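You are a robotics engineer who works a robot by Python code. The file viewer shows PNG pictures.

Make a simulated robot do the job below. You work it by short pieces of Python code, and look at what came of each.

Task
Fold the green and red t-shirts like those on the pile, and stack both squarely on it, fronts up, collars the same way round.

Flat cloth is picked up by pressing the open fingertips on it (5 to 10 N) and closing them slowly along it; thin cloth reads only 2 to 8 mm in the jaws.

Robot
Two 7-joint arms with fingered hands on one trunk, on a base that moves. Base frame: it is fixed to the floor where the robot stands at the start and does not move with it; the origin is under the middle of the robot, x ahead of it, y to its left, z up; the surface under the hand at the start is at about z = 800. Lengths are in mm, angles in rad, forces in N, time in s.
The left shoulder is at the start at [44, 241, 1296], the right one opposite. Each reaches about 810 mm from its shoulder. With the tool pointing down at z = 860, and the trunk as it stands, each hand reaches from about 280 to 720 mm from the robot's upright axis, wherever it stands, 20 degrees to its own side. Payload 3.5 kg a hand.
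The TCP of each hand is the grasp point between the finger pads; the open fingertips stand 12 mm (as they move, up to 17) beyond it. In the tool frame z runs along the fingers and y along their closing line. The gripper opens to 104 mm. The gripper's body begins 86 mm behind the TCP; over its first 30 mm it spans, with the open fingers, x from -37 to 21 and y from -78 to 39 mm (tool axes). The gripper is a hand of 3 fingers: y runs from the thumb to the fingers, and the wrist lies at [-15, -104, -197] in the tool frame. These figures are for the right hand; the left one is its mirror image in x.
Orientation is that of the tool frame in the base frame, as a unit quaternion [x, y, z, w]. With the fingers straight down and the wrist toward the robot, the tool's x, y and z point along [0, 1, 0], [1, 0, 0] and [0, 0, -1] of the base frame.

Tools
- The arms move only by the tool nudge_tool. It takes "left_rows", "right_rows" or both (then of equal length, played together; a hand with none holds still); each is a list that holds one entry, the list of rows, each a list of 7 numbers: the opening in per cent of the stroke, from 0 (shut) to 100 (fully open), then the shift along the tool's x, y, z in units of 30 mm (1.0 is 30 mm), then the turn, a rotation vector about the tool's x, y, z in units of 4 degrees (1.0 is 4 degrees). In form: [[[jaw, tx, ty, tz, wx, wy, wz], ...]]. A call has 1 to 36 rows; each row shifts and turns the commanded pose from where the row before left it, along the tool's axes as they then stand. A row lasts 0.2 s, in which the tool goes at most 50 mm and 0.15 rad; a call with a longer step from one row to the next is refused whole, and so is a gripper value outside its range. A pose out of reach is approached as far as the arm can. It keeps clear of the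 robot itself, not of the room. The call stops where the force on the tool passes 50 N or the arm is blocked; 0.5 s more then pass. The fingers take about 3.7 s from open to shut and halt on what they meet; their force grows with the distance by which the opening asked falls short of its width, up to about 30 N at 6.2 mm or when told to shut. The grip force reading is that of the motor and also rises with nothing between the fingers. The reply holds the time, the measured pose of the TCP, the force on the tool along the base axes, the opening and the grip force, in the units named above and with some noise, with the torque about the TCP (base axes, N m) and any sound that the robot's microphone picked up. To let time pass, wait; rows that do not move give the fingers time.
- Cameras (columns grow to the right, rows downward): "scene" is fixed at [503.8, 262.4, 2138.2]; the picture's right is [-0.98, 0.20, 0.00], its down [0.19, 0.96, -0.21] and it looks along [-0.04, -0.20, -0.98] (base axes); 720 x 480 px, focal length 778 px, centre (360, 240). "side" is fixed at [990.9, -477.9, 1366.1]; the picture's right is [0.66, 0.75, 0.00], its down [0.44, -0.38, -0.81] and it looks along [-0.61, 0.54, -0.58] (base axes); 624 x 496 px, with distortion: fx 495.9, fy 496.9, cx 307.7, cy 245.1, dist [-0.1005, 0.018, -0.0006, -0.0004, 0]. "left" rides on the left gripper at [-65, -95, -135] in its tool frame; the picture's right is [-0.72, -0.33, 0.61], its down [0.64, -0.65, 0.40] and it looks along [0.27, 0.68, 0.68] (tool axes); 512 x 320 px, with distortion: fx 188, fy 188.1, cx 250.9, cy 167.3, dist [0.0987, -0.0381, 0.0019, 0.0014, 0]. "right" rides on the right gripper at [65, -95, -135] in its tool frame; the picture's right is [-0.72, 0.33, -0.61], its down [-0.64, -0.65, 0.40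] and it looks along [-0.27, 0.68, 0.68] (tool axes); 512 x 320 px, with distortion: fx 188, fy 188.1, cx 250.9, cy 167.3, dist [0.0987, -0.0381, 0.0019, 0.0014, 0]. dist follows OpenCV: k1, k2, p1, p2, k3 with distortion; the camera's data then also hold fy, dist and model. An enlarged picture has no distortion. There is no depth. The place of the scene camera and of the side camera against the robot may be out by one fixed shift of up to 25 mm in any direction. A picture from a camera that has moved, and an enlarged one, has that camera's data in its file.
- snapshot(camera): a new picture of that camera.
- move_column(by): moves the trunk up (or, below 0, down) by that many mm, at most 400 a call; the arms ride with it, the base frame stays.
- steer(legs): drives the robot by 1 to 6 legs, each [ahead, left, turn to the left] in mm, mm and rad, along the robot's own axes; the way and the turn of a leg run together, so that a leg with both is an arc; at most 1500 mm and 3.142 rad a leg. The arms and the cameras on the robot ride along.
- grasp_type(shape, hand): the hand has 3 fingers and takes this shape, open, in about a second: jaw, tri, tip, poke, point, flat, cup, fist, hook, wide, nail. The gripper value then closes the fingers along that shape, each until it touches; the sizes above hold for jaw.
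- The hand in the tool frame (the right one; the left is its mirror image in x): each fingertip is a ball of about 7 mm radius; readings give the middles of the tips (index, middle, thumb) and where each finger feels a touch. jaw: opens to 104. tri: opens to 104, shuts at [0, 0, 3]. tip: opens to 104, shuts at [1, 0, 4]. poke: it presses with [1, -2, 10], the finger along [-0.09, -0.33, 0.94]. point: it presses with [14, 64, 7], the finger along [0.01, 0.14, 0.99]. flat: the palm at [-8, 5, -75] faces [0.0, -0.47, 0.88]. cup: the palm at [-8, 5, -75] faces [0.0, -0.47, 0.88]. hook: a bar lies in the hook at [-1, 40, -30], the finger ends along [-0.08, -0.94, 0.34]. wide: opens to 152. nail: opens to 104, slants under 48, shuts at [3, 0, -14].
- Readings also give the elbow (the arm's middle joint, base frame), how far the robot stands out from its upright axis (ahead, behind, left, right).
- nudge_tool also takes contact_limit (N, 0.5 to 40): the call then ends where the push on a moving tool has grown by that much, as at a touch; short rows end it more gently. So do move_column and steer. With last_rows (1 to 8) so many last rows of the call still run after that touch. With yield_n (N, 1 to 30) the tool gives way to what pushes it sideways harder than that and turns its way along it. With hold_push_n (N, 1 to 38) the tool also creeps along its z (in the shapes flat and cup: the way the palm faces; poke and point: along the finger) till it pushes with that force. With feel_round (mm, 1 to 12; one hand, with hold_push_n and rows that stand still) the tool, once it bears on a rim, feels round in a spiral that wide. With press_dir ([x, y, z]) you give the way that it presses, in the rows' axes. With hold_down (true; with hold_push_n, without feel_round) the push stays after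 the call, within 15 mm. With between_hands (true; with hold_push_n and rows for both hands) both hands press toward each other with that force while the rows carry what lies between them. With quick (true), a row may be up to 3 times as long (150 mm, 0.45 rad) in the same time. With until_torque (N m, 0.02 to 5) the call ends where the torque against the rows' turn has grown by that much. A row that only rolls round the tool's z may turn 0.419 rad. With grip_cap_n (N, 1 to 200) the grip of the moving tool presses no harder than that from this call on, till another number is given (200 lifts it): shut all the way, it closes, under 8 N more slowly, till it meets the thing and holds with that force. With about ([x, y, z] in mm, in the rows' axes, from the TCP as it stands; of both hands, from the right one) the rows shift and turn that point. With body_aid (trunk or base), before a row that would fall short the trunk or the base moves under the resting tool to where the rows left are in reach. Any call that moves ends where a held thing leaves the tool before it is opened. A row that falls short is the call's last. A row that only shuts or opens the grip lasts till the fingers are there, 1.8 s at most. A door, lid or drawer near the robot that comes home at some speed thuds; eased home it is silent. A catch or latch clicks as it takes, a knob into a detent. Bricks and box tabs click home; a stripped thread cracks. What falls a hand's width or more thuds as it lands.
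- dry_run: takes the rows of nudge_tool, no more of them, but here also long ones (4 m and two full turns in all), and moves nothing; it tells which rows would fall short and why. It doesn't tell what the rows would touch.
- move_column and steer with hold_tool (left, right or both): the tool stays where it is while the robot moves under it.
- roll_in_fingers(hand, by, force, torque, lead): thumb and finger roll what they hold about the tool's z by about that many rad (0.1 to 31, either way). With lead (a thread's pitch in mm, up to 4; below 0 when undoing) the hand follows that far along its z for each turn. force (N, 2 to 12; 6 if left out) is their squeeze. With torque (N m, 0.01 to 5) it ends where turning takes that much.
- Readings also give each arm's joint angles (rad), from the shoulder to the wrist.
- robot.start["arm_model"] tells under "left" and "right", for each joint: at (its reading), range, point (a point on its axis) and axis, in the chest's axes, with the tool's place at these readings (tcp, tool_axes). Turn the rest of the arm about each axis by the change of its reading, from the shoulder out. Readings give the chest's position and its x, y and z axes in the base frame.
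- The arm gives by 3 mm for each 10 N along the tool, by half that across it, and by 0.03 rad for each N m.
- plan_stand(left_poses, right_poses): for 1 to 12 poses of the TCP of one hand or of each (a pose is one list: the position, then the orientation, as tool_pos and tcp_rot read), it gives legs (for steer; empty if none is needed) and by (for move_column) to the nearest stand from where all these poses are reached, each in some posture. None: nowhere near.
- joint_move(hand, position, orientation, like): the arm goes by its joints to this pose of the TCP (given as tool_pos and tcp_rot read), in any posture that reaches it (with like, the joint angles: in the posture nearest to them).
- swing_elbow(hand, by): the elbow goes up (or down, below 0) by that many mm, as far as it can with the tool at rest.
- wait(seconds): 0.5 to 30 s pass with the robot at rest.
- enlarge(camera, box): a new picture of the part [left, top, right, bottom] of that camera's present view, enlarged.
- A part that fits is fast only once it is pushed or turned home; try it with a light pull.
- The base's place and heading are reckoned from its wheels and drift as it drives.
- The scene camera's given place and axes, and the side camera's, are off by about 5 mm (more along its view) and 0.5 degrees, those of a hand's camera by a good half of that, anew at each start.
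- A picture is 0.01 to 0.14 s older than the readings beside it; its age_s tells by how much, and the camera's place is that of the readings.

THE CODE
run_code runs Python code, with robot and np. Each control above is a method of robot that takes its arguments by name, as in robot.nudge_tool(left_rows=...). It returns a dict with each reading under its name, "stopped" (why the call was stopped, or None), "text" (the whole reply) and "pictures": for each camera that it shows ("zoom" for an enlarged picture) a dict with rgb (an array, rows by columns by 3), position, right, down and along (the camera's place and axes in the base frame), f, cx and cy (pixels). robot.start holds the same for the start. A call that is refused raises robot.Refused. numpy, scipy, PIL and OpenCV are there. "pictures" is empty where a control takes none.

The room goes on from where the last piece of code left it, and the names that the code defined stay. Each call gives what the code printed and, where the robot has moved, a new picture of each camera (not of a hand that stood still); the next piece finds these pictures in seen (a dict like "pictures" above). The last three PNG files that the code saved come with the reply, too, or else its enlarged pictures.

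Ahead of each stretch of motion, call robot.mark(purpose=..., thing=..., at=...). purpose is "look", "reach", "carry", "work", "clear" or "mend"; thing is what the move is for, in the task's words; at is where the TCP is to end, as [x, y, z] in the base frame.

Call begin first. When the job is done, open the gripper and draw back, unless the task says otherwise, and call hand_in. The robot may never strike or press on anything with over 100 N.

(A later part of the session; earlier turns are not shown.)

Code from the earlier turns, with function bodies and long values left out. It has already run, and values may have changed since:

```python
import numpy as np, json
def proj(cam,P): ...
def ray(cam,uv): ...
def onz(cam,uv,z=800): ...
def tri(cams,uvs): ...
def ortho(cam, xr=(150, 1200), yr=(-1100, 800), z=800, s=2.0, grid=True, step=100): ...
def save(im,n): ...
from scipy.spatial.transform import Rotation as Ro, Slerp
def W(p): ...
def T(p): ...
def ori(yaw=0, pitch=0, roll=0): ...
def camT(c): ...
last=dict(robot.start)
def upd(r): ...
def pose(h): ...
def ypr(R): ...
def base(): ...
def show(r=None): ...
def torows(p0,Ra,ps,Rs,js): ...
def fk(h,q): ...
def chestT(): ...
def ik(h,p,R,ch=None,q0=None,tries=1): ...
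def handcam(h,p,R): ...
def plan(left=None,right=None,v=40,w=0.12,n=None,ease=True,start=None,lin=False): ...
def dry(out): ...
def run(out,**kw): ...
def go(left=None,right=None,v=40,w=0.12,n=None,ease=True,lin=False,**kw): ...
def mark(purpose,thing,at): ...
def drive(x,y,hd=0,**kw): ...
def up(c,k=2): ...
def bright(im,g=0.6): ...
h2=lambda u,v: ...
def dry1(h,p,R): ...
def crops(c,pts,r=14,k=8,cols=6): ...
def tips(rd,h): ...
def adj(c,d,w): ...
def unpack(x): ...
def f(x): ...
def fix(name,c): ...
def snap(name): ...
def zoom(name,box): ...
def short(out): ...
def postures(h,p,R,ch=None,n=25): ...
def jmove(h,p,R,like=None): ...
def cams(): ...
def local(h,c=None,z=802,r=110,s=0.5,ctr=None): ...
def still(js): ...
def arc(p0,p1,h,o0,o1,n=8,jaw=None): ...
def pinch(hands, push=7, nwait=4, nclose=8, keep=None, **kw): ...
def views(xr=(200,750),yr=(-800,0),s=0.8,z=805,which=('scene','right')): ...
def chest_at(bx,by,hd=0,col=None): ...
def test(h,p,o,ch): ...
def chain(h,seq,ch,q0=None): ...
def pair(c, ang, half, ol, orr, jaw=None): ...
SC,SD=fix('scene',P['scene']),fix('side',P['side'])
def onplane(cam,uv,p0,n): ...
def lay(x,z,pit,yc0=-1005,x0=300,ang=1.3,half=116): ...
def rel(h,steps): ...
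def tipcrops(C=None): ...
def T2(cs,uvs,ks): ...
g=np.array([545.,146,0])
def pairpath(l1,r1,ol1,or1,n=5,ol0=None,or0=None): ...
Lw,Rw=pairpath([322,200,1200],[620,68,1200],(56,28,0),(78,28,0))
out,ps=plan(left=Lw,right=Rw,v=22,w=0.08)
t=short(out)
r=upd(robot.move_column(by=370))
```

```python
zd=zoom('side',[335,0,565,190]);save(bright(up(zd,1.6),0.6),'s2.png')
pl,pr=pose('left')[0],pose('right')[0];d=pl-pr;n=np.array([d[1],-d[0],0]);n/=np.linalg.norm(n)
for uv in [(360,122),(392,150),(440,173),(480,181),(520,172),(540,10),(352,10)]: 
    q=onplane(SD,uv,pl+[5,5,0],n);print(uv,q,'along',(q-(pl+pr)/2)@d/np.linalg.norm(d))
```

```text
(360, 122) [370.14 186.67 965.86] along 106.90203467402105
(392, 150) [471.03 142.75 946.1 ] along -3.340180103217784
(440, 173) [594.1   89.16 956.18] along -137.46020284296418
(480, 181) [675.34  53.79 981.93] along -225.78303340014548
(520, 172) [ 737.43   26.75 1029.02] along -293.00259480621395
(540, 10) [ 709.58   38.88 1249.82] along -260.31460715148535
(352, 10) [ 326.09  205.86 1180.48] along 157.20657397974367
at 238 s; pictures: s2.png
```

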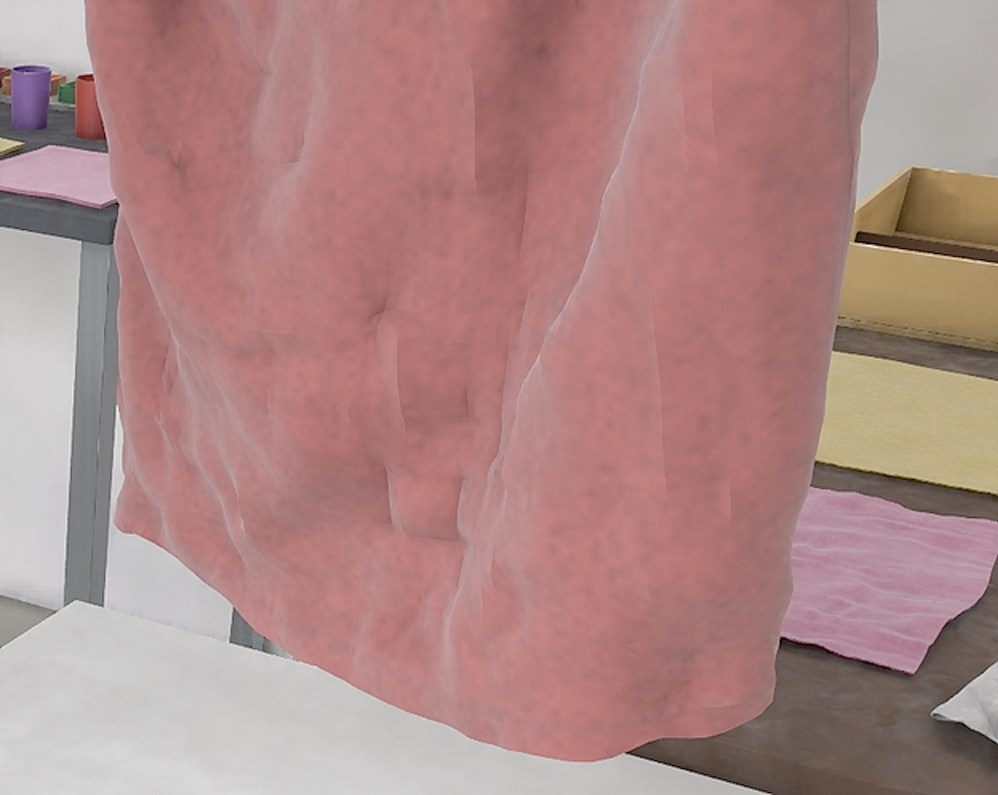

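```python
for col,z,dy in [(300,1568,220),(150,1418,220),(150,1300,330),(-100,1050,330),(-100,845,345),(-130,835,345)]:
    ch=chest_at(0,0,45,col);print(col,z,dy)
    chain('left',[([318,dy,z],(68,20 if z>900 else 0))],ch,q0=last['left_joint angles'])
    chain('right',[([642,dy,z],(92,20 if z>900 else 0))],ch,q0=last['right_joint angles'])
```

```text
300 1568 220
   left [318, 220, 1568] (68, 20) err 0.0 [ 1.8  -0.17 -1.57  1.5   1.06 -1.96  1.9 ] [  45.  271. 1717.]
   right [642, 220, 1568] (92, 20) err 8.1 [ 1.5   0.36 -0.41  0.2   1.26 -1.34 -1.07] [ 406.  -71. 1660.]
150 1418 220
   left [318, 220, 1418] (68, 20) err 0.0 [ 2.   -0.18 -1.57  1.63  1.2  -2.01  2.04] [  71.  293. 1586.]
   right [642, 220, 1418] (92, 20) err 0.0 [ 1.36  0.54 -0.42  0.83  1.35 -1.45 -0.74] [ 461.  -86. 1434.]
150 1300 330
   left [318, 330, 1300] (68, 20) err 0.0 [ 1.7   0.07 -1.75  1.77  0.84 -1.87  2.02] [  47.  377. 1499.]
   right [642, 330, 1300] (92, 20) err 8.5 [ 1.42  0.21 -0.29  0.2   1.18 -1.11 -1.14] [ 421.    1. 1448.]
-100 1050 330
   left [318, 330, 1050] (68, 20) err 0.0 [ 1.97  0.03 -1.75  2.01  1.   -2.01  2.26] [ 105.  417. 1266.]
   right [642, 330, 1050] (92, 20) err 0.0 [ 1.24  0.5  -0.45  1.12  1.3  -1.22 -0.62] [ 496.  -32. 1092.]
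-100 845 345
   left [318, 345, 845] (68, 0) err 0.0 [ 1.48  0.16 -1.83  1.77  0.72 -1.66  2.12] [  75.  445. 1117.]
   right [642, 345, 845] (92, 0) err 1.7 [ 1.37  0.13 -0.37  0.2   0.97 -1.03 -1.08] [ 450.   69. 1115.]
-130 835 345
   left [318, 345, 835] (68, 0) err 0.0 [ 1.53  0.17 -1.8   1.84  0.75 -1.72  2.13] [  80.  455. 1094.]
   right [642, 345, 835] (92, 0) err 0.0 [ 1.28  0.27 -0.61  0.59  1.12 -1.11 -0.84] [ 469.   39. 1052.]
at 238 s; pictures: none, as the robot has not moved
```

```python
def chest_at(bx,by,hd=0,col=0):
    cs=[-300,-200,-120,-69,0,150,300];a=np.interp(col,cs,[0.35,0.232,0.151,0.11,0.066,0.014,0.001]);x=np.interp(col,cs,[128,85,54,39.5,26,5,0])
    Rn=Ro.from_euler('z',hd,degrees=True).as_matrix()
    return Rn@np.array([x,0,1297.5+col])+[bx,by,0],Rn@Ro.from_euler('y',a).as_matrix()
b=base();Rz=lambda d:Ro.from_euler('z',d,degrees=True).as_matrix()
# wanted: base (10,Y,45deg), hands at (318,+240),(642,+240)
dh=np.degrees(b[2])-45
tl=Rz(dh)@np.array([308.,240,1565])+[b[0],b[1],0];tr=Rz(dh)@np.array([631.,240,1565])+[b[0],b[1],0]
Lw,Rw=pairpath(tl,tr,(70+dh,22,0),(94+dh,22,0),n=3)
out,ps=plan(left=Lw,right=Rw,v=16,w=0.06)
t=short(out);print(len(out['left']),t)
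if 'fall short' not in t:
    mark('carry','red t-shirt: lay it out front down',[642,150,835])
    r=run(out);show(r)
    r=drive(10,-850,45);show(r);print(last['right_fingertips'],last['left_fingertips'])
```

```text
7 every row is in reach
stopped: None
left [ 330.58  120.87 1565.6 ] ypr [64.99 21.84 -0.36] F [1.39 0.71 0.4 ] w 0.0 gf 23.9 elbow [ 100.22  208.88 1756.  ]
right [ 652.17   92.07 1564.8 ] ypr [88.76 21.79  0.09] F [-1.9   0.23 -0.6 ] w 1.4 gf 23.9 elbow [ 469.96 -214.46 1561.  ]
t 239.4 base [  2.84 -90.52] 39.91 chest [   2.26  -89.47 1597.1 ] [0.602, 0.799, -0.001]
stopped: None
left [ 320.41 -601.32 1565.8 ] ypr [69.55 21.85 -0.3 ] F [ 1.72 -0.09  0.8 ] w 0.0 gf 23.8 elbow [  83.19 -532.05 1756.  ]
right [ 643.97 -603.69 1565.5 ] ypr [93.45 21.8   0.13] F [-2.11 -0.24 -1.  ] w 1.4 gf 23.9 elbow [ 487.52 -925.37 1561.  ]
t 244.2 base [  12.63 -838.43] 44.9 chest [  11.16 -837.68 1597.2 ] [0.534, 0.846, -0.001]
[[8.5, 3.5, 2.8], [-11.8, 10.9, 4.1], [-4.7, -0.4, 1.1]] [[-5.6, 3.6, 3.2], [13.5, -0.8, 3.3], [0.4, -8.9, 3.2]]
at 244 s; pictures: scene, right, left, side
```

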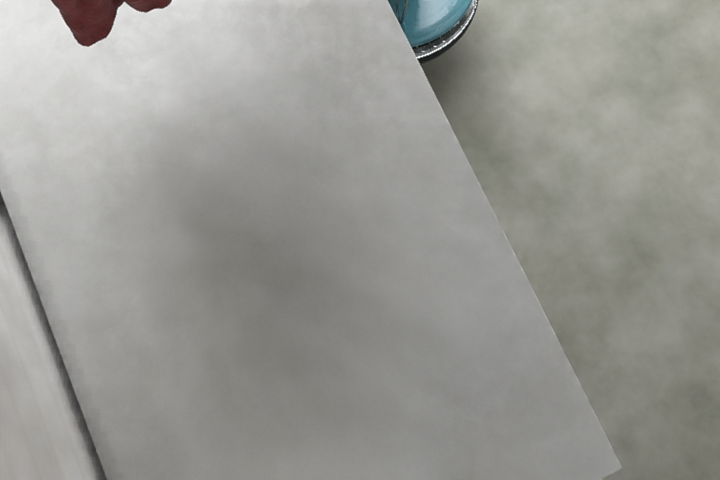

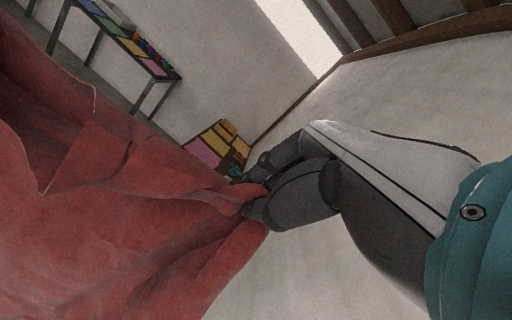

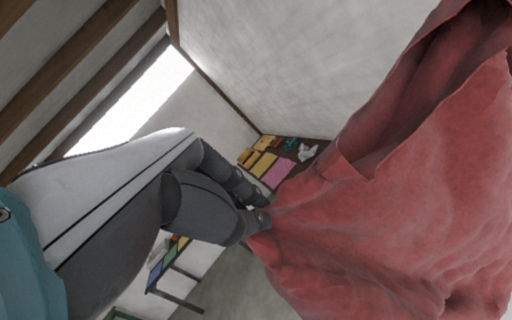

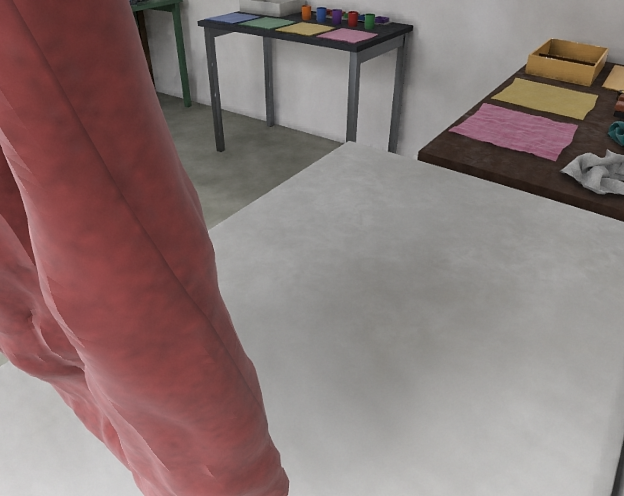

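```python
mark('work','red t-shirt: lay it out front down',[642,150,835])
r=upd(robot.move_column(by=-135));show(r)
pl,pr=pose('left')[0],pose('right')[0]
Lw=[(pl+[2,45,-18],ori(70,20),0),(pl+[2,95,-75],ori(70,17),0)];Rw=[(pr+[-2,45,-18],ori(93,20),0),(pr+[-2,95,-75],ori(93,17),0)]
out,ps=plan(left=Lw,right=Rw,v=22)
t=short(out);print(len(out['left']),t)
if 'fall short' not in t:
    r=run(out);b=base();r=drive(b[0],b[1]+130,45);show(r);print(last['right_fingertips'],last['left_fingertips'])
```

```text
stopped: None
left [ 320.28 -601.91 1431.3 ] ypr [69.55 21.85 -0.3 ] F [1.42 0.39 0.4 ] w 0.0 gf 23.9 elbow [  86.79 -529.8  1619.  ]
right [ 644.06 -604.64 1431.6 ] ypr [93.46 21.91  0.11] F [-1.85  0.42 -0.9 ] w 1.4 gf 24.1 elbow [ 483.74 -906.03 1414.  ]
t 246.5 base [  12.63 -838.43] 44.9 chest [  13.36 -836.14 1462.1 ] [0.534, 0.845, -0.011]
8 every row is in reach
stopped: None
left [ 320.97 -375.64 1356.3 ] ypr [70.23 16.82  0.09] F [1.01 0.38 0.5 ] w 0.0 gf 24.6 elbow [  55.64 -339.01 1600.  ]
right [ 640.16 -375.98 1355.6 ] ypr [93.51 17.04 -0.25] F [-0.99 -0.29 -0.4 ] w 1.4 gf 23.8 elbow [ 456.47 -702.8  1439.  ]
t 250.7 base [   9.98 -709.07] 44.9 chest [  13.8  -705.84 1462.2 ] [0.53, 0.848, -0.01]
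[[8.5, 3.5, 2.8], [-11.8, 10.9, 4.1], [-4.7, -0.4, 1.1]] [[-5.6, 3.6, 3.2], [13.5, -0.8, 3.3], [0.4, -8.9, 3.2]]
at 251 s; pictures: scene, right, left, side
```

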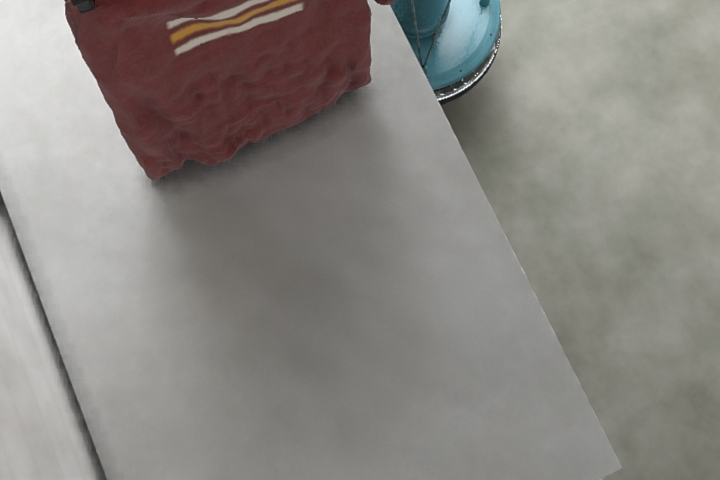

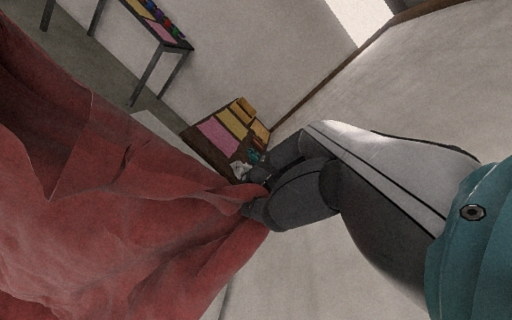

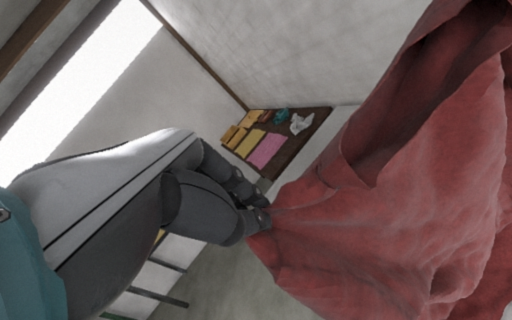

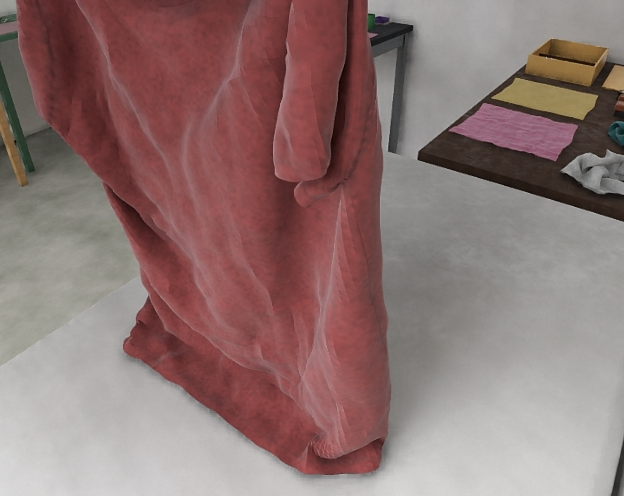

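```python
def fwd(d,x=10,hd=45):
    b=base();return drive(x,b[1]+d,hd)
for dz,dy in [(-125,165),(-150,175)]:
    r=upd(robot.move_column(by=dz))
    if r['stopped']: break
    r=fwd(dy)
    if r['stopped']: break
show(r);print(last['right_fingertips'],last['left_fingertips'])
```

```text
stopped: None
left [ 324.54  -47.74 1081.3 ] ypr [69.77 16.94  0.05] F [0.91 0.41 1.  ] w 0.0 gf 23.9 elbow [ 101.58   40.32 1281.  ]
right [ 643.09  -49.99 1080.4 ] ypr [93.16 17.05 -0.2 ] F [-1.39  0.22 -0.1 ] w 1.4 gf 23.9 elbow [ 487.18 -363.07 1092.  ]
t 262.6 base [  14.46 -379.43] 44.55 chest [  48.55 -342.21 1187.5 ] [0.53, 0.836, -0.142]
[[8.5, 3.5, 2.8], [-11.8, 10.9, 4.1], [-4.7, -0.4, 1.1]] [[-5.6, 3.6, 3.2], [13.4, -0.4, 1.8], [0.4, -8.9, 3.2]]
at 263 s; pictures: scene, right, left, side
```

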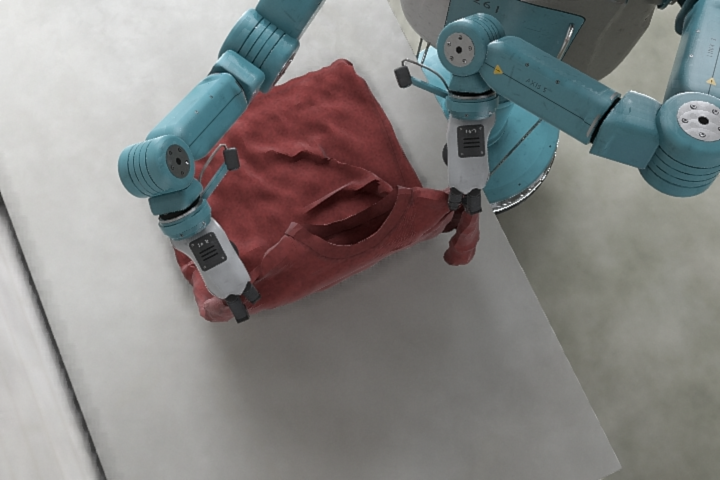

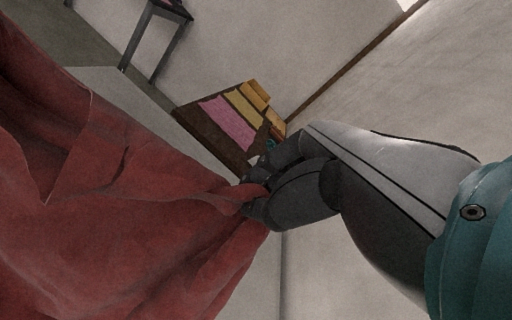

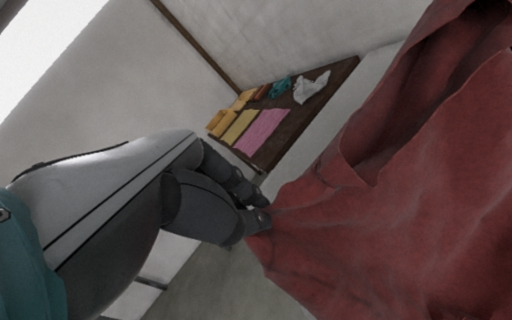

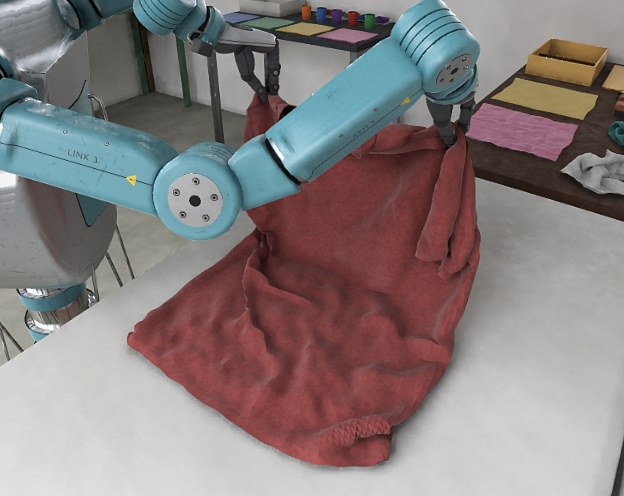

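```python
zs=zoom('scene',[380,140,530,290]);save(bright(up(zs,1.4),0.6),'s1.png')
zd=zoom('side',[200,60,360,270]);save(bright(up(zd,1.5),0.6),'s2.png')
pl=pose('left')[0]
for y in (90,105,120): print(y,dry1('left',pl+[-50,20,-30],ori(y,8)))
```

```text
90 every row is in reach
105 every row is in reach
120 every row is in reach
at 265 s; pictures: scene, side, s1.png, s2.png
```

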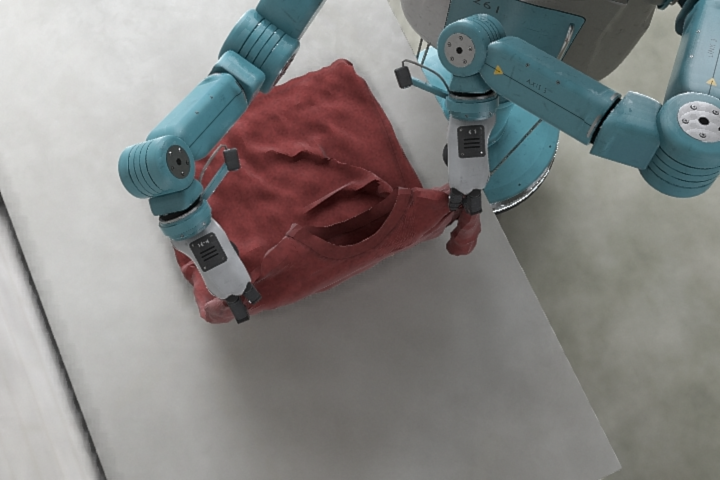

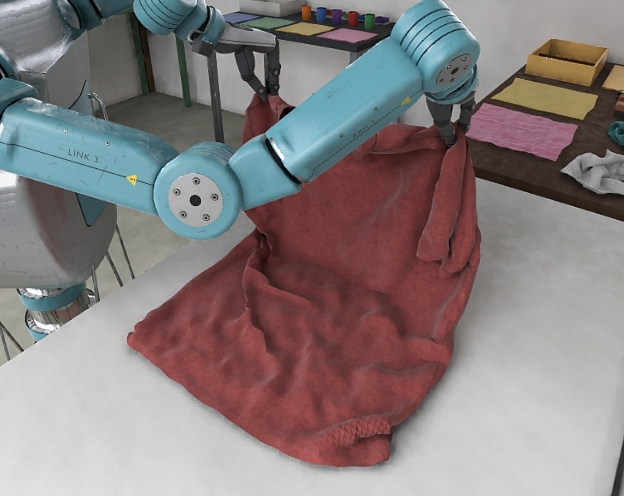

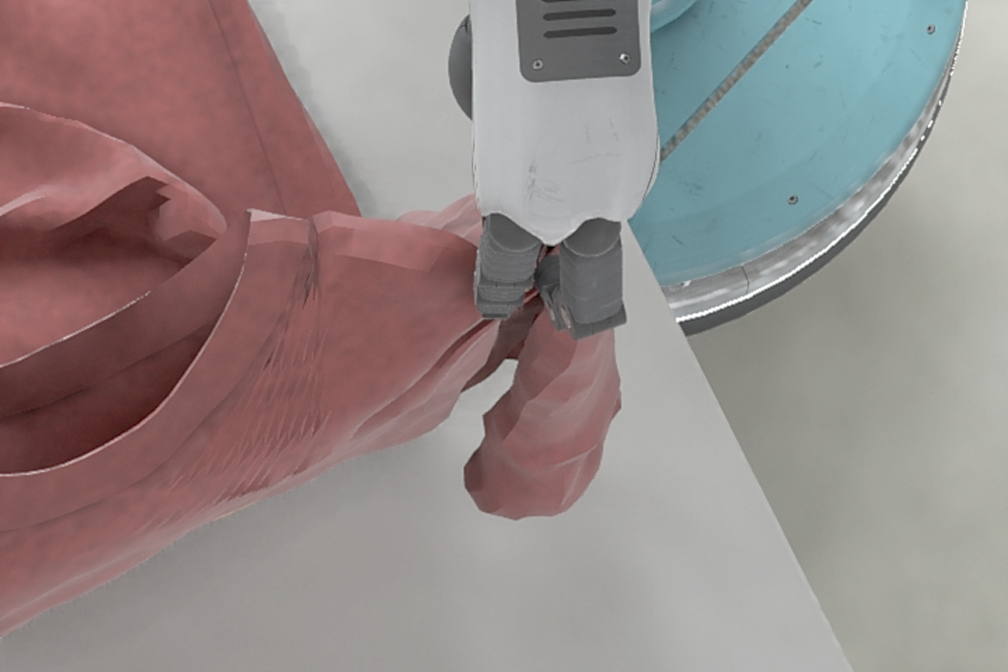

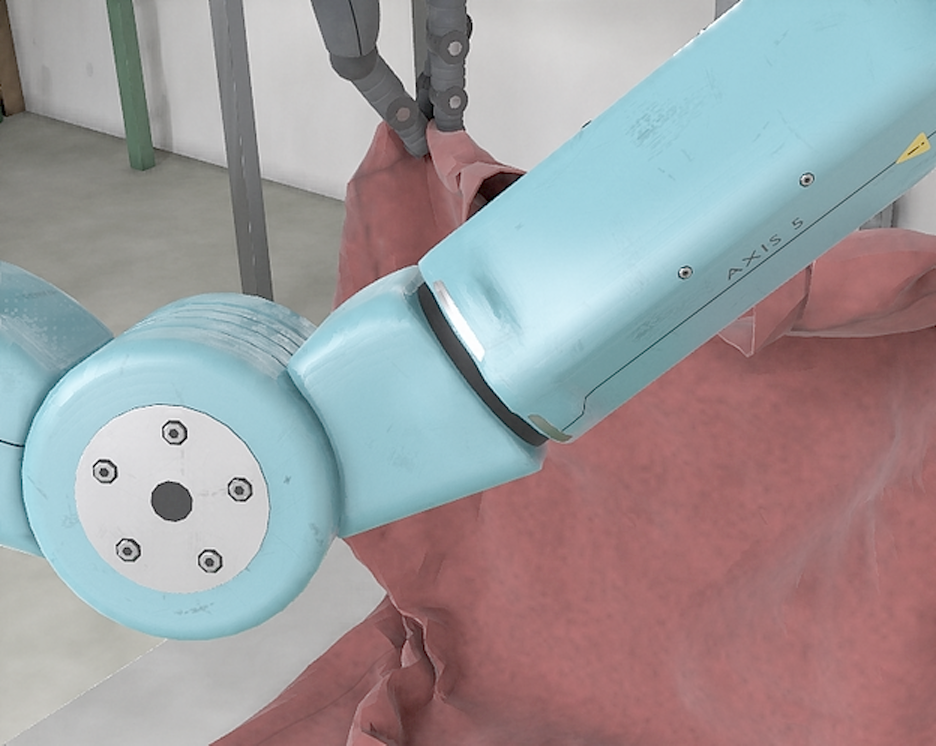

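```python
pl,pr=pose('left')[0],pose('right')[0]
Lw=[(pl+[-45,25,-25],ori(88,12),0),(pl+[-62,45,-65],ori(100,9),0),(pl+[-45,55,-115],ori(100,6),0)]
Rw=[(pr+[-45,25,-25],ori(92,13),0),(pr+[-62,45,-65],ori(90,11),0),(pr+[-45,55,-115],ori(88,9),0)]
out,ps=plan(left=Lw,right=Rw,v=20,w=0.07)
t=short(out);print(len(out['left']),t)
if 'fall short' not in t:
    r=run(out);r=fwd(120,14,44.5);show(r);print(last['right_fingertips'],last['left_fingertips'])
```

```text
13 every row is in reach
stopped: None
left [279.36 127.49 966.3 ] ypr [100.07   5.84  -0.02] F [0.46 0.2  0.2 ] w 0.0 gf 23.5 elbow [  97.66  166.38 1277.  ]
right [597.41 124.84 964.6 ] ypr [88.15  8.97 -0.18] F [-0.49  0.11 -0.3 ] w 1.4 gf 24.2 elbow [ 460.09 -230.66 1054.  ]
t 269.2 base [  11.7  -261.74] 44.84 chest [  48.03 -221.85 1187.6 ] [0.53, 0.836, -0.143]
[[8.5, 3.5, 2.8], [-11.8, 10.9, 4.1], [-4.7, -0.4, 1.1]] [[-5.6, 3.6, 3.2], [13.4, -0.4, 1.8], [0.4, -8.9, 3.2]]
at 269 s; pictures: scene, right, left, side
```

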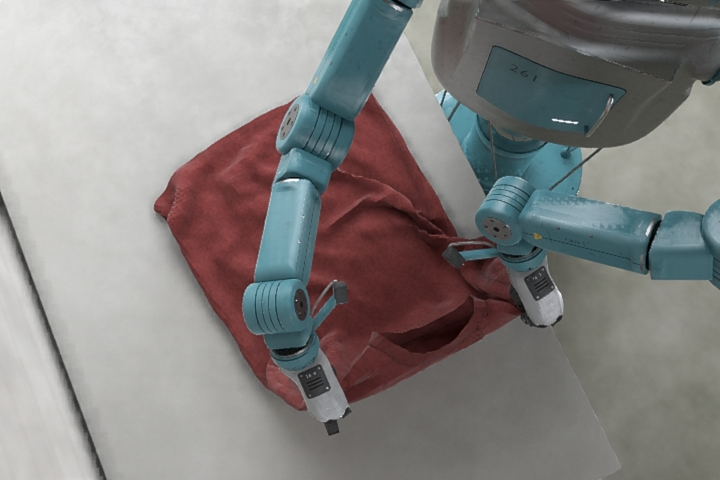

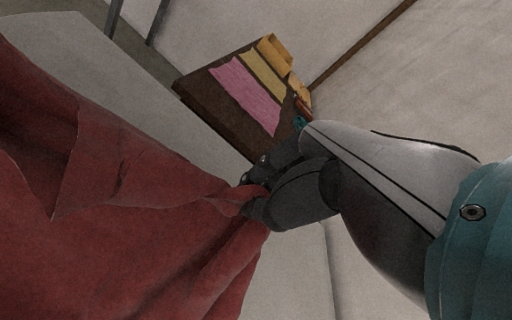

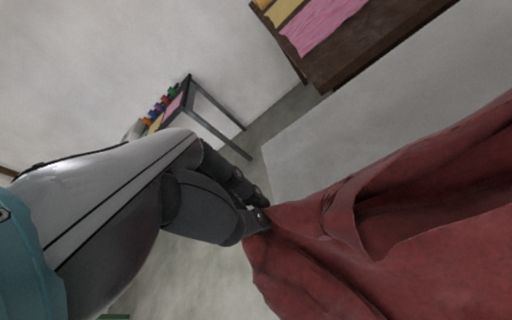

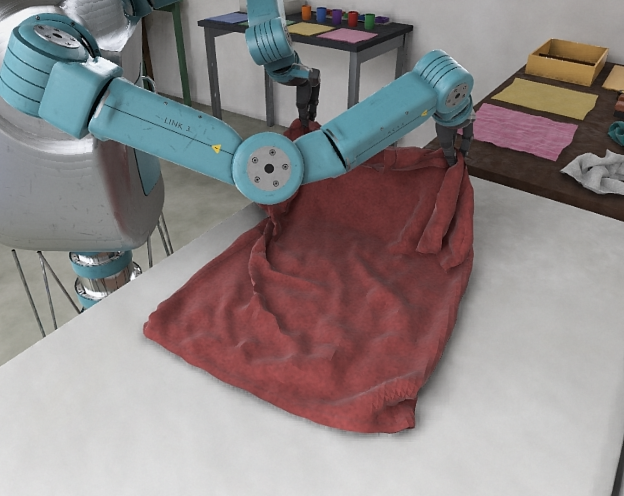

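```python
pl,pr=pose('left')[0],pose('right')[0]
for dx,dy in [(35,10),(25,5),(15,0),(5,0)]:
    Lw=[(pl+[dx*0.7,dy,-55],ori(95,6),0),(pl+[dx,dy,-128],ori(90,4),0)];Rw=[(pr+[dx*0.7,dy,-55],ori(84,10),0),(pr+[dx,dy,-128],ori(80,10),0)]
    out,ps=plan(left=Lw,right=Rw,v=20,w=0.07);t=short(out);print(dx,dy,t)
    if 'fall short' not in t: break
if 'fall short' not in t:
    r=go(left=Lw[:1],right=Rw[:1],v=20);r=fwd(75,14,44.8)
    ql,qr=pose('left')[0],pose('right')[0]
    r=go(left=[([ql[0]+dx*0.3,ql[1],838],ori(90,4),0)],right=[([qr[0]+dx*0.3,qr[1],838],ori(80,10),0)],v=20);r=fwd(55,14,44.8);show(r)
    save(bright(ortho(snap('scene'),(100,900),(-500,420),z=805,s=1.0,step=50),0.7),'s1.png')
```

```text
35 10 every row is in reach
stopped: None
left [317.35 264.98 837.7 ] ypr [89.84  4.16  0.11] F [ 0.65  0.16 -0.1 ] w 0.0 gf 24.1 elbow [ 110.28  301.99 1157.  ]
right [634.97 260.89 837.3 ] ypr [79.73  9.87  0.  ] F [-1.03  0.44  0.3 ] w 1.3 gf 23.9 elbow [ 441.97  -85.95 1042.  ]
t 276.1 base [  12.04 -132.75] 44.32 chest [  49.89  -93.82 1188.3 ] [0.533, 0.834, -0.142]
at 276 s; pictures: scene, right, left, side, s1.png
```

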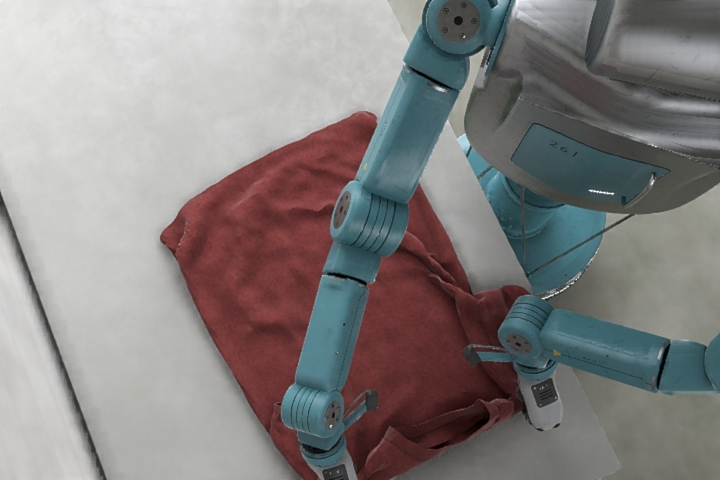

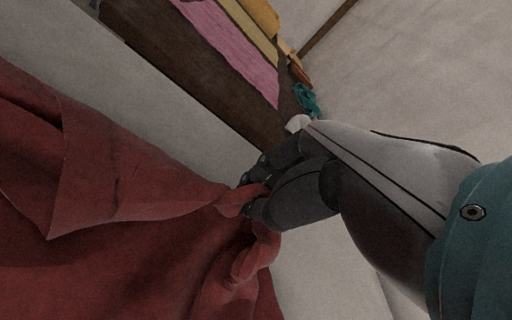

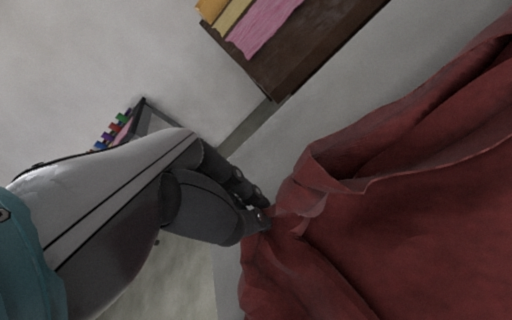

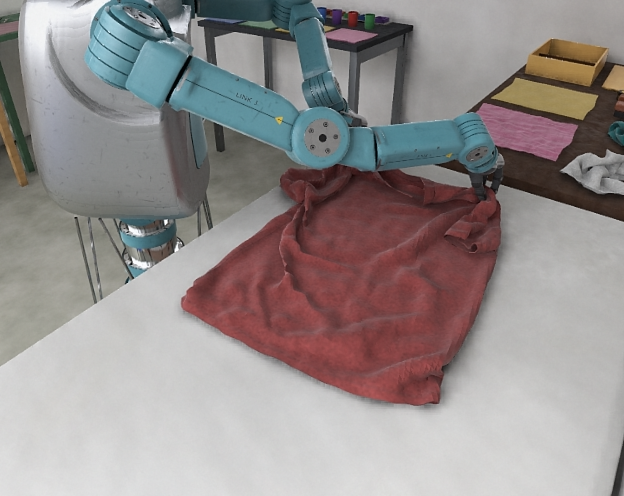

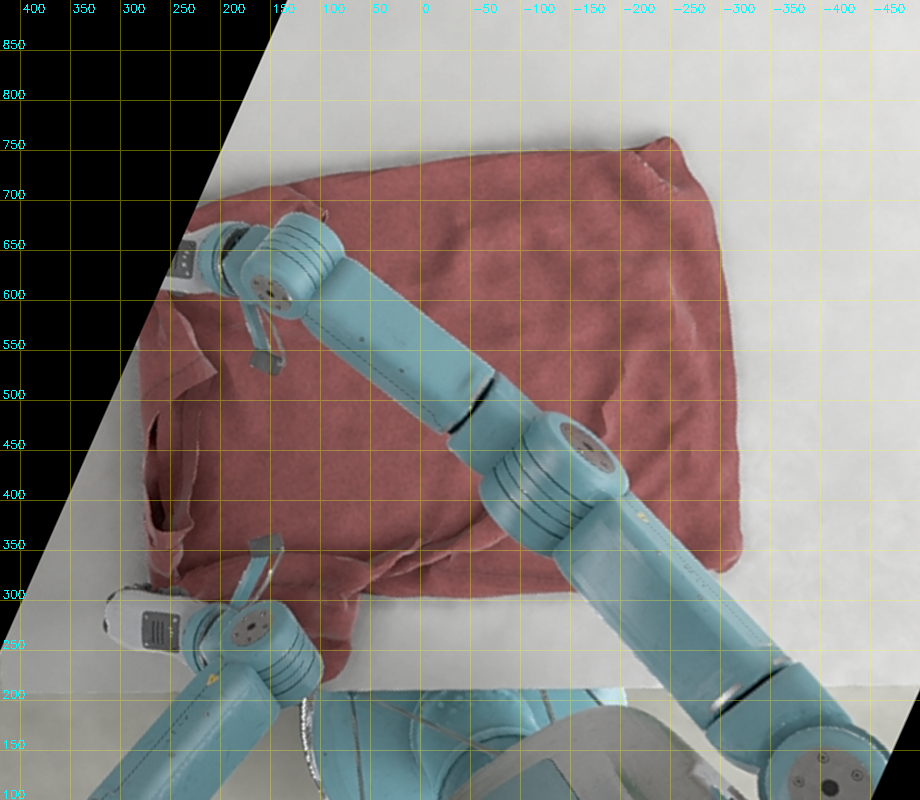

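```python
mark('clear','red t-shirt',[400,150,950])
pl,pr=pose('left')[0],pose('right')[0]
r=go(left=[(pl+[0,3,-8],ori(90,0),30)],right=[(pr+[0,0,-6],ori(80,6),30)],n=6,ease=False);show(r)
Lw=[(pl+[5,-3,45],ori(88,0),36),([385,170,925],ori(80,0),25)];Rw=[(pr+[-5,-3,45],ori(82,5),36),([560,165,925],ori(90,0),25)]
out,ps=plan(left=Lw,right=Rw,v=28);t=short(out);print(t)
if 'fall short' not in t:
    r=run(out);show(r);print(last['right_fingertips'],last['left_fingertips'])
    save(np.hstack([bright(ortho(snap(h),(200,750),(0,420),z=810,s=0.7,step=50),0.55) for h in('left','right')]),'s1.png')
```

```text
stopped: None
left [317.19 267.88 829.6 ] ypr [89.83  0.22 -0.14] F [-0.27  0.16  0.2 ] w 30.7 gf 0.0 elbow [ 100.15  311.5  1153.  ]
right [634.57 260.05 831.9 ] ypr [79.84  5.85  0.09] F [-0.76 -1.06  0.  ] w 31.4 gf 0.0 elbow [ 441.12  -67.29 1066.  ]
t 277.9 base [  12.08 -132.55] 44.32 chest [  49.76  -94.41 1188.4 ] [0.533, 0.834, -0.142]
every row is in reach
stopped: None
left [385.91 170.26 925.3 ] ypr [80.06 -0.11  0.23] F [-0.13  0.34  0.2 ] w 25.3 gf 0.1 elbow [ 150.3  252.8 1183. ]
right [559.86 164.64 923.7 ] ypr [89.94  0.33 -0.15] F [ 0.16 -0.65 -0.1 ] w 25.6 gf 0.0 elbow [ 458.12 -167.63 1004.  ]
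t 280.3 base [  12.08 -132.55] 44.32 chest [  49.3   -94.61 1189.4 ] [0.533, 0.834, -0.141]
[[6.4, 20.4, 3.3], [-11.6, 20.5, 3.7], [-0.8, -20.0, 3.0]] [[-6.1, 20.2, 3.8], [11.1, 19.0, 2.4], [-0.2, -21.0, 3.2]]
at 280 s; pictures: scene, right, left, side, s1.png
```

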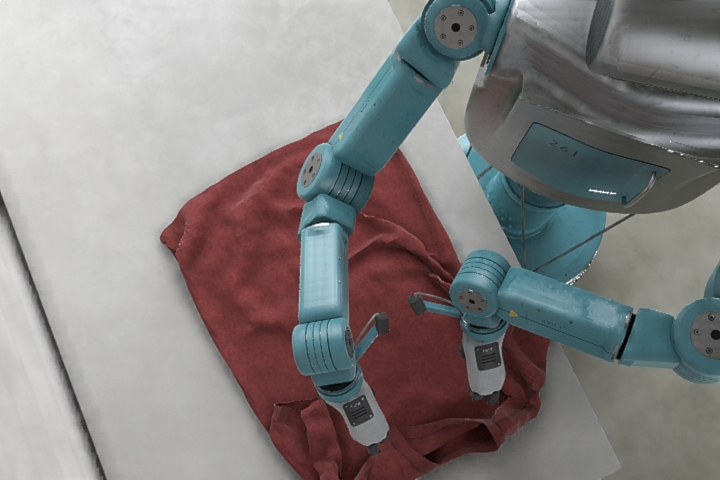

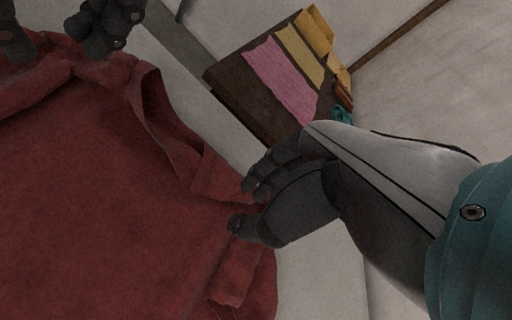

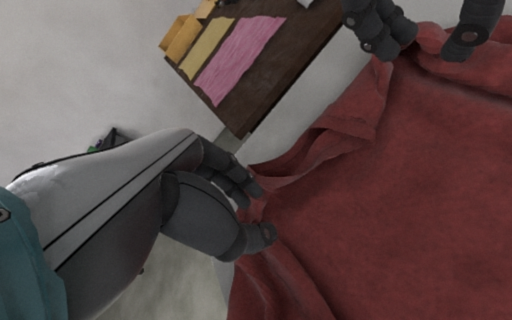

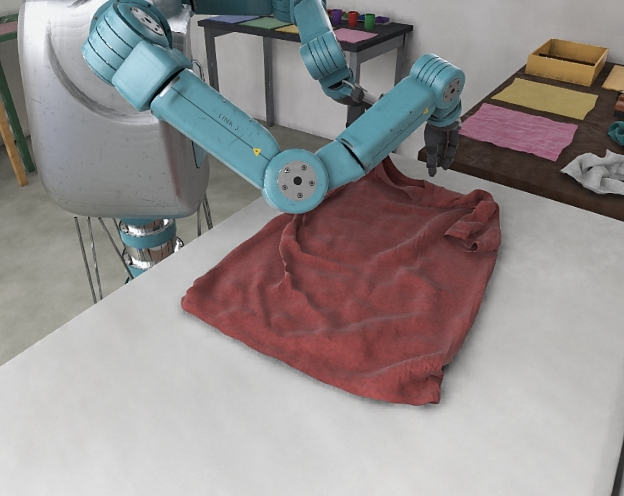

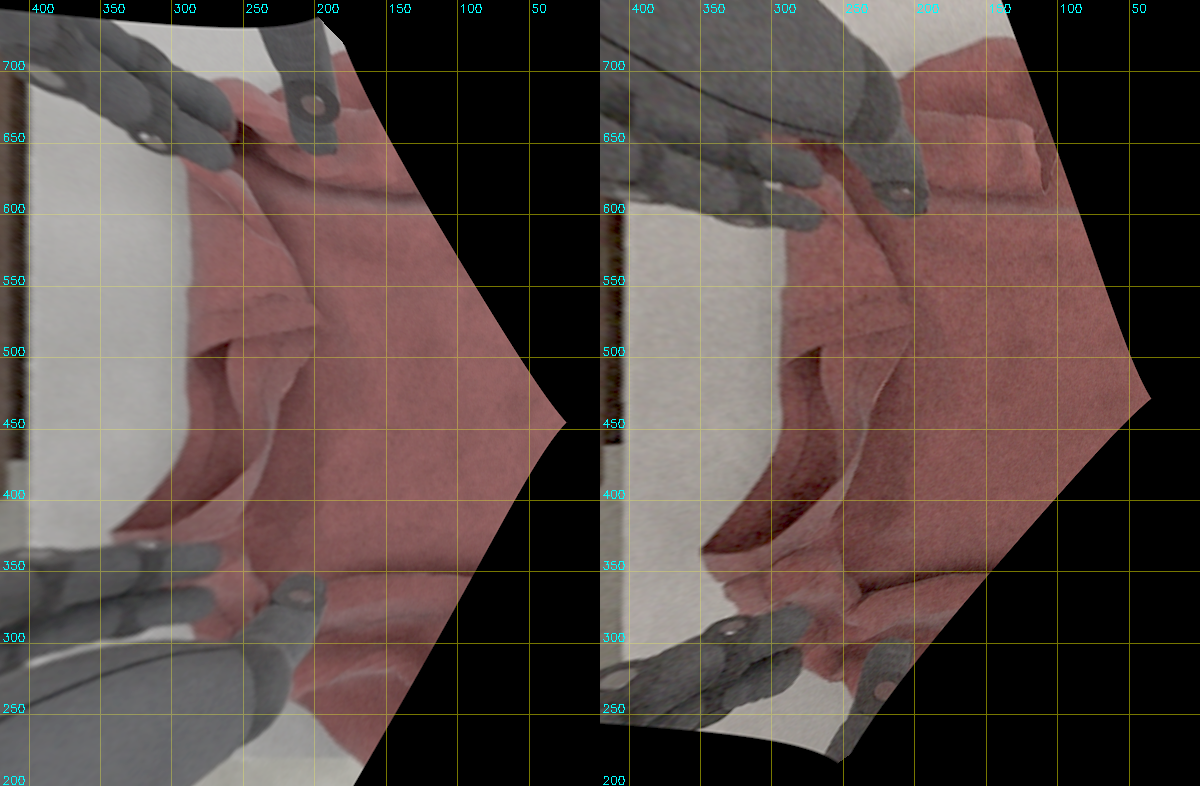

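```python
za=zoom('side',[340,330,470,420]);zb=zoom('side',[170,260,310,370]);zc=zoom('scene',[145,170,265,270])
save(bright(up(za,1.6),0.6),'s1.png');save(bright(up(zb,1.6),0.6),'s2.png');save(bright(up(zc,1.3),0.6),'s3.png')
```

```text
at 280 s; pictures: s1.png, s2.png, s3.png
```

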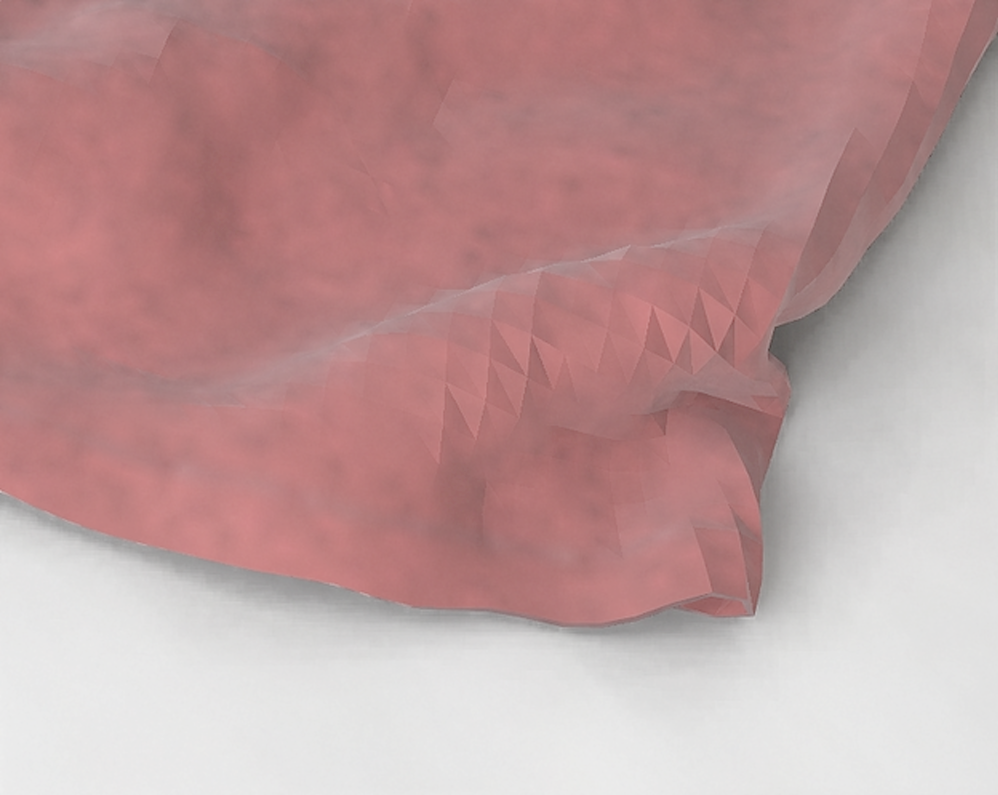

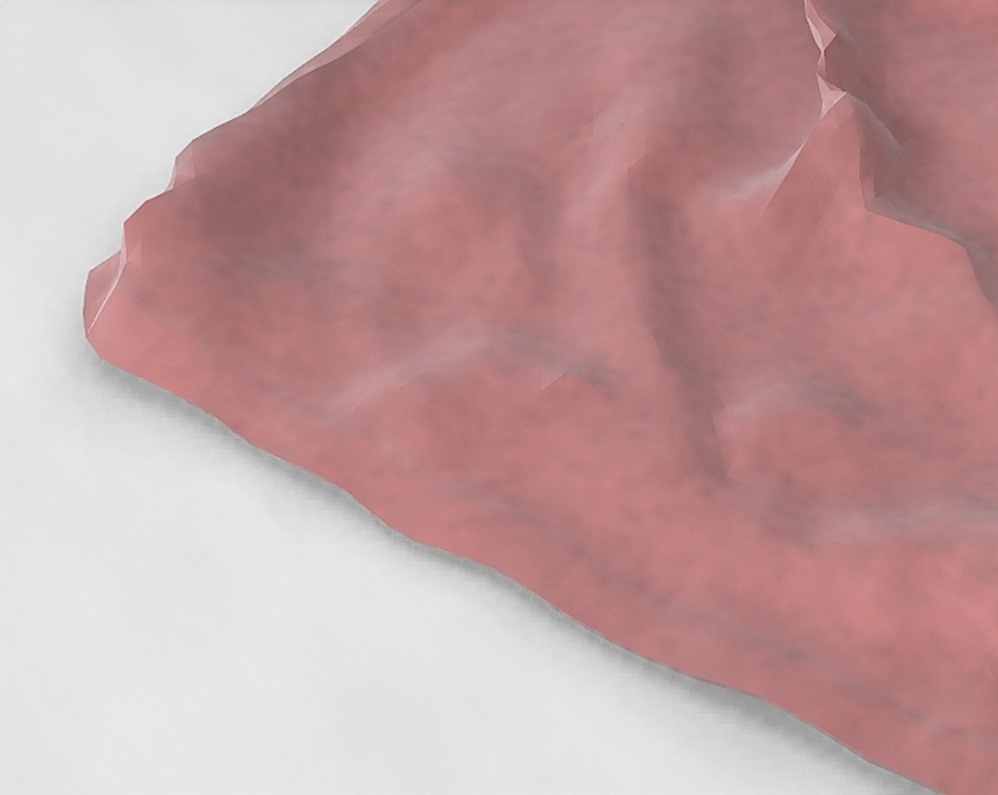

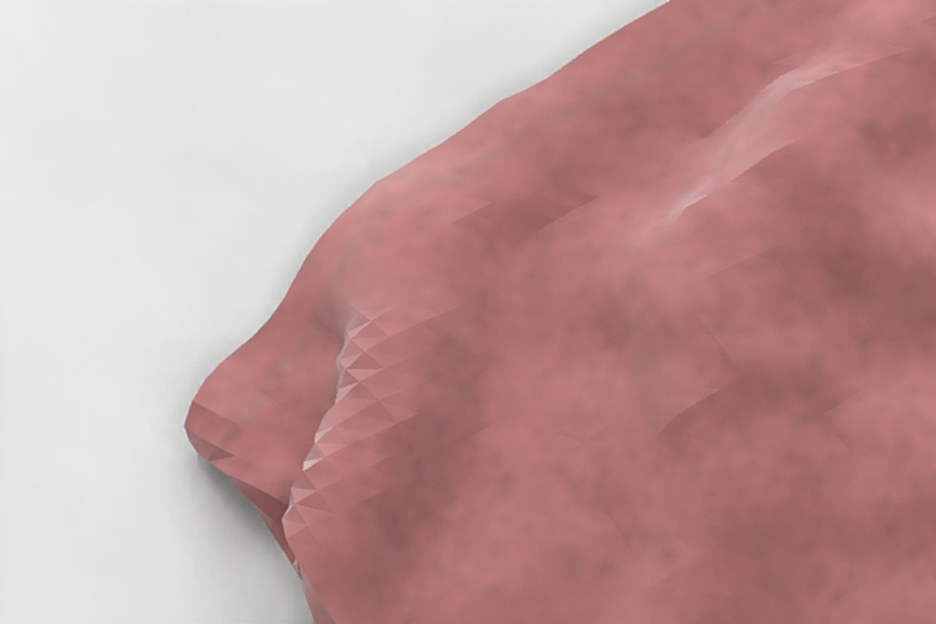

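```python
Lw=[([392,185,850],ori(84,6),12),([392,215,826],ori(86,8),10),([390,270,823],ori(88,10),10),([385,330,821],ori(88,12),10),([385,345,870],ori(85,12),14)]
Rw=[([532,160,850],ori(90,6),12),([528,180,825],ori(90,8),10),([528,255,822],ori(88,11),10),([530,328,821],ori(86,15),10),([530,335,870],ori(84,15),14)]
out,ps=plan(left=Lw,right=Rw,v=18);t=short(out);print(t)
if 'fall short' not in t:
    mark('work','red t-shirt: stroke the collar flat',[530,328,821])
    r=run(out);show(r)
```

```text
every row is in reach
stopped: None
left [384.29 346.17 870.8 ] ypr [85.81 10.86 -0.95] F [-0.06  2.89  3.8 ] w 13.4 gf 0.1 elbow [  96.05  298.07 1095.  ]
right [530.09 335.51 868.7 ] ypr [85.14 16.33 -0.46] F [-0.45 -2.87 -3.2 ] w 13.0 gf 0.1 elbow [ 407.25  -71.84 1017.  ]
t 284.7 base [  12.08 -132.55] 44.32 chest [  49.54  -94.46 1189.3 ] [0.533, 0.834, -0.141]
at 285 s; pictures: scene, right, left, side
```

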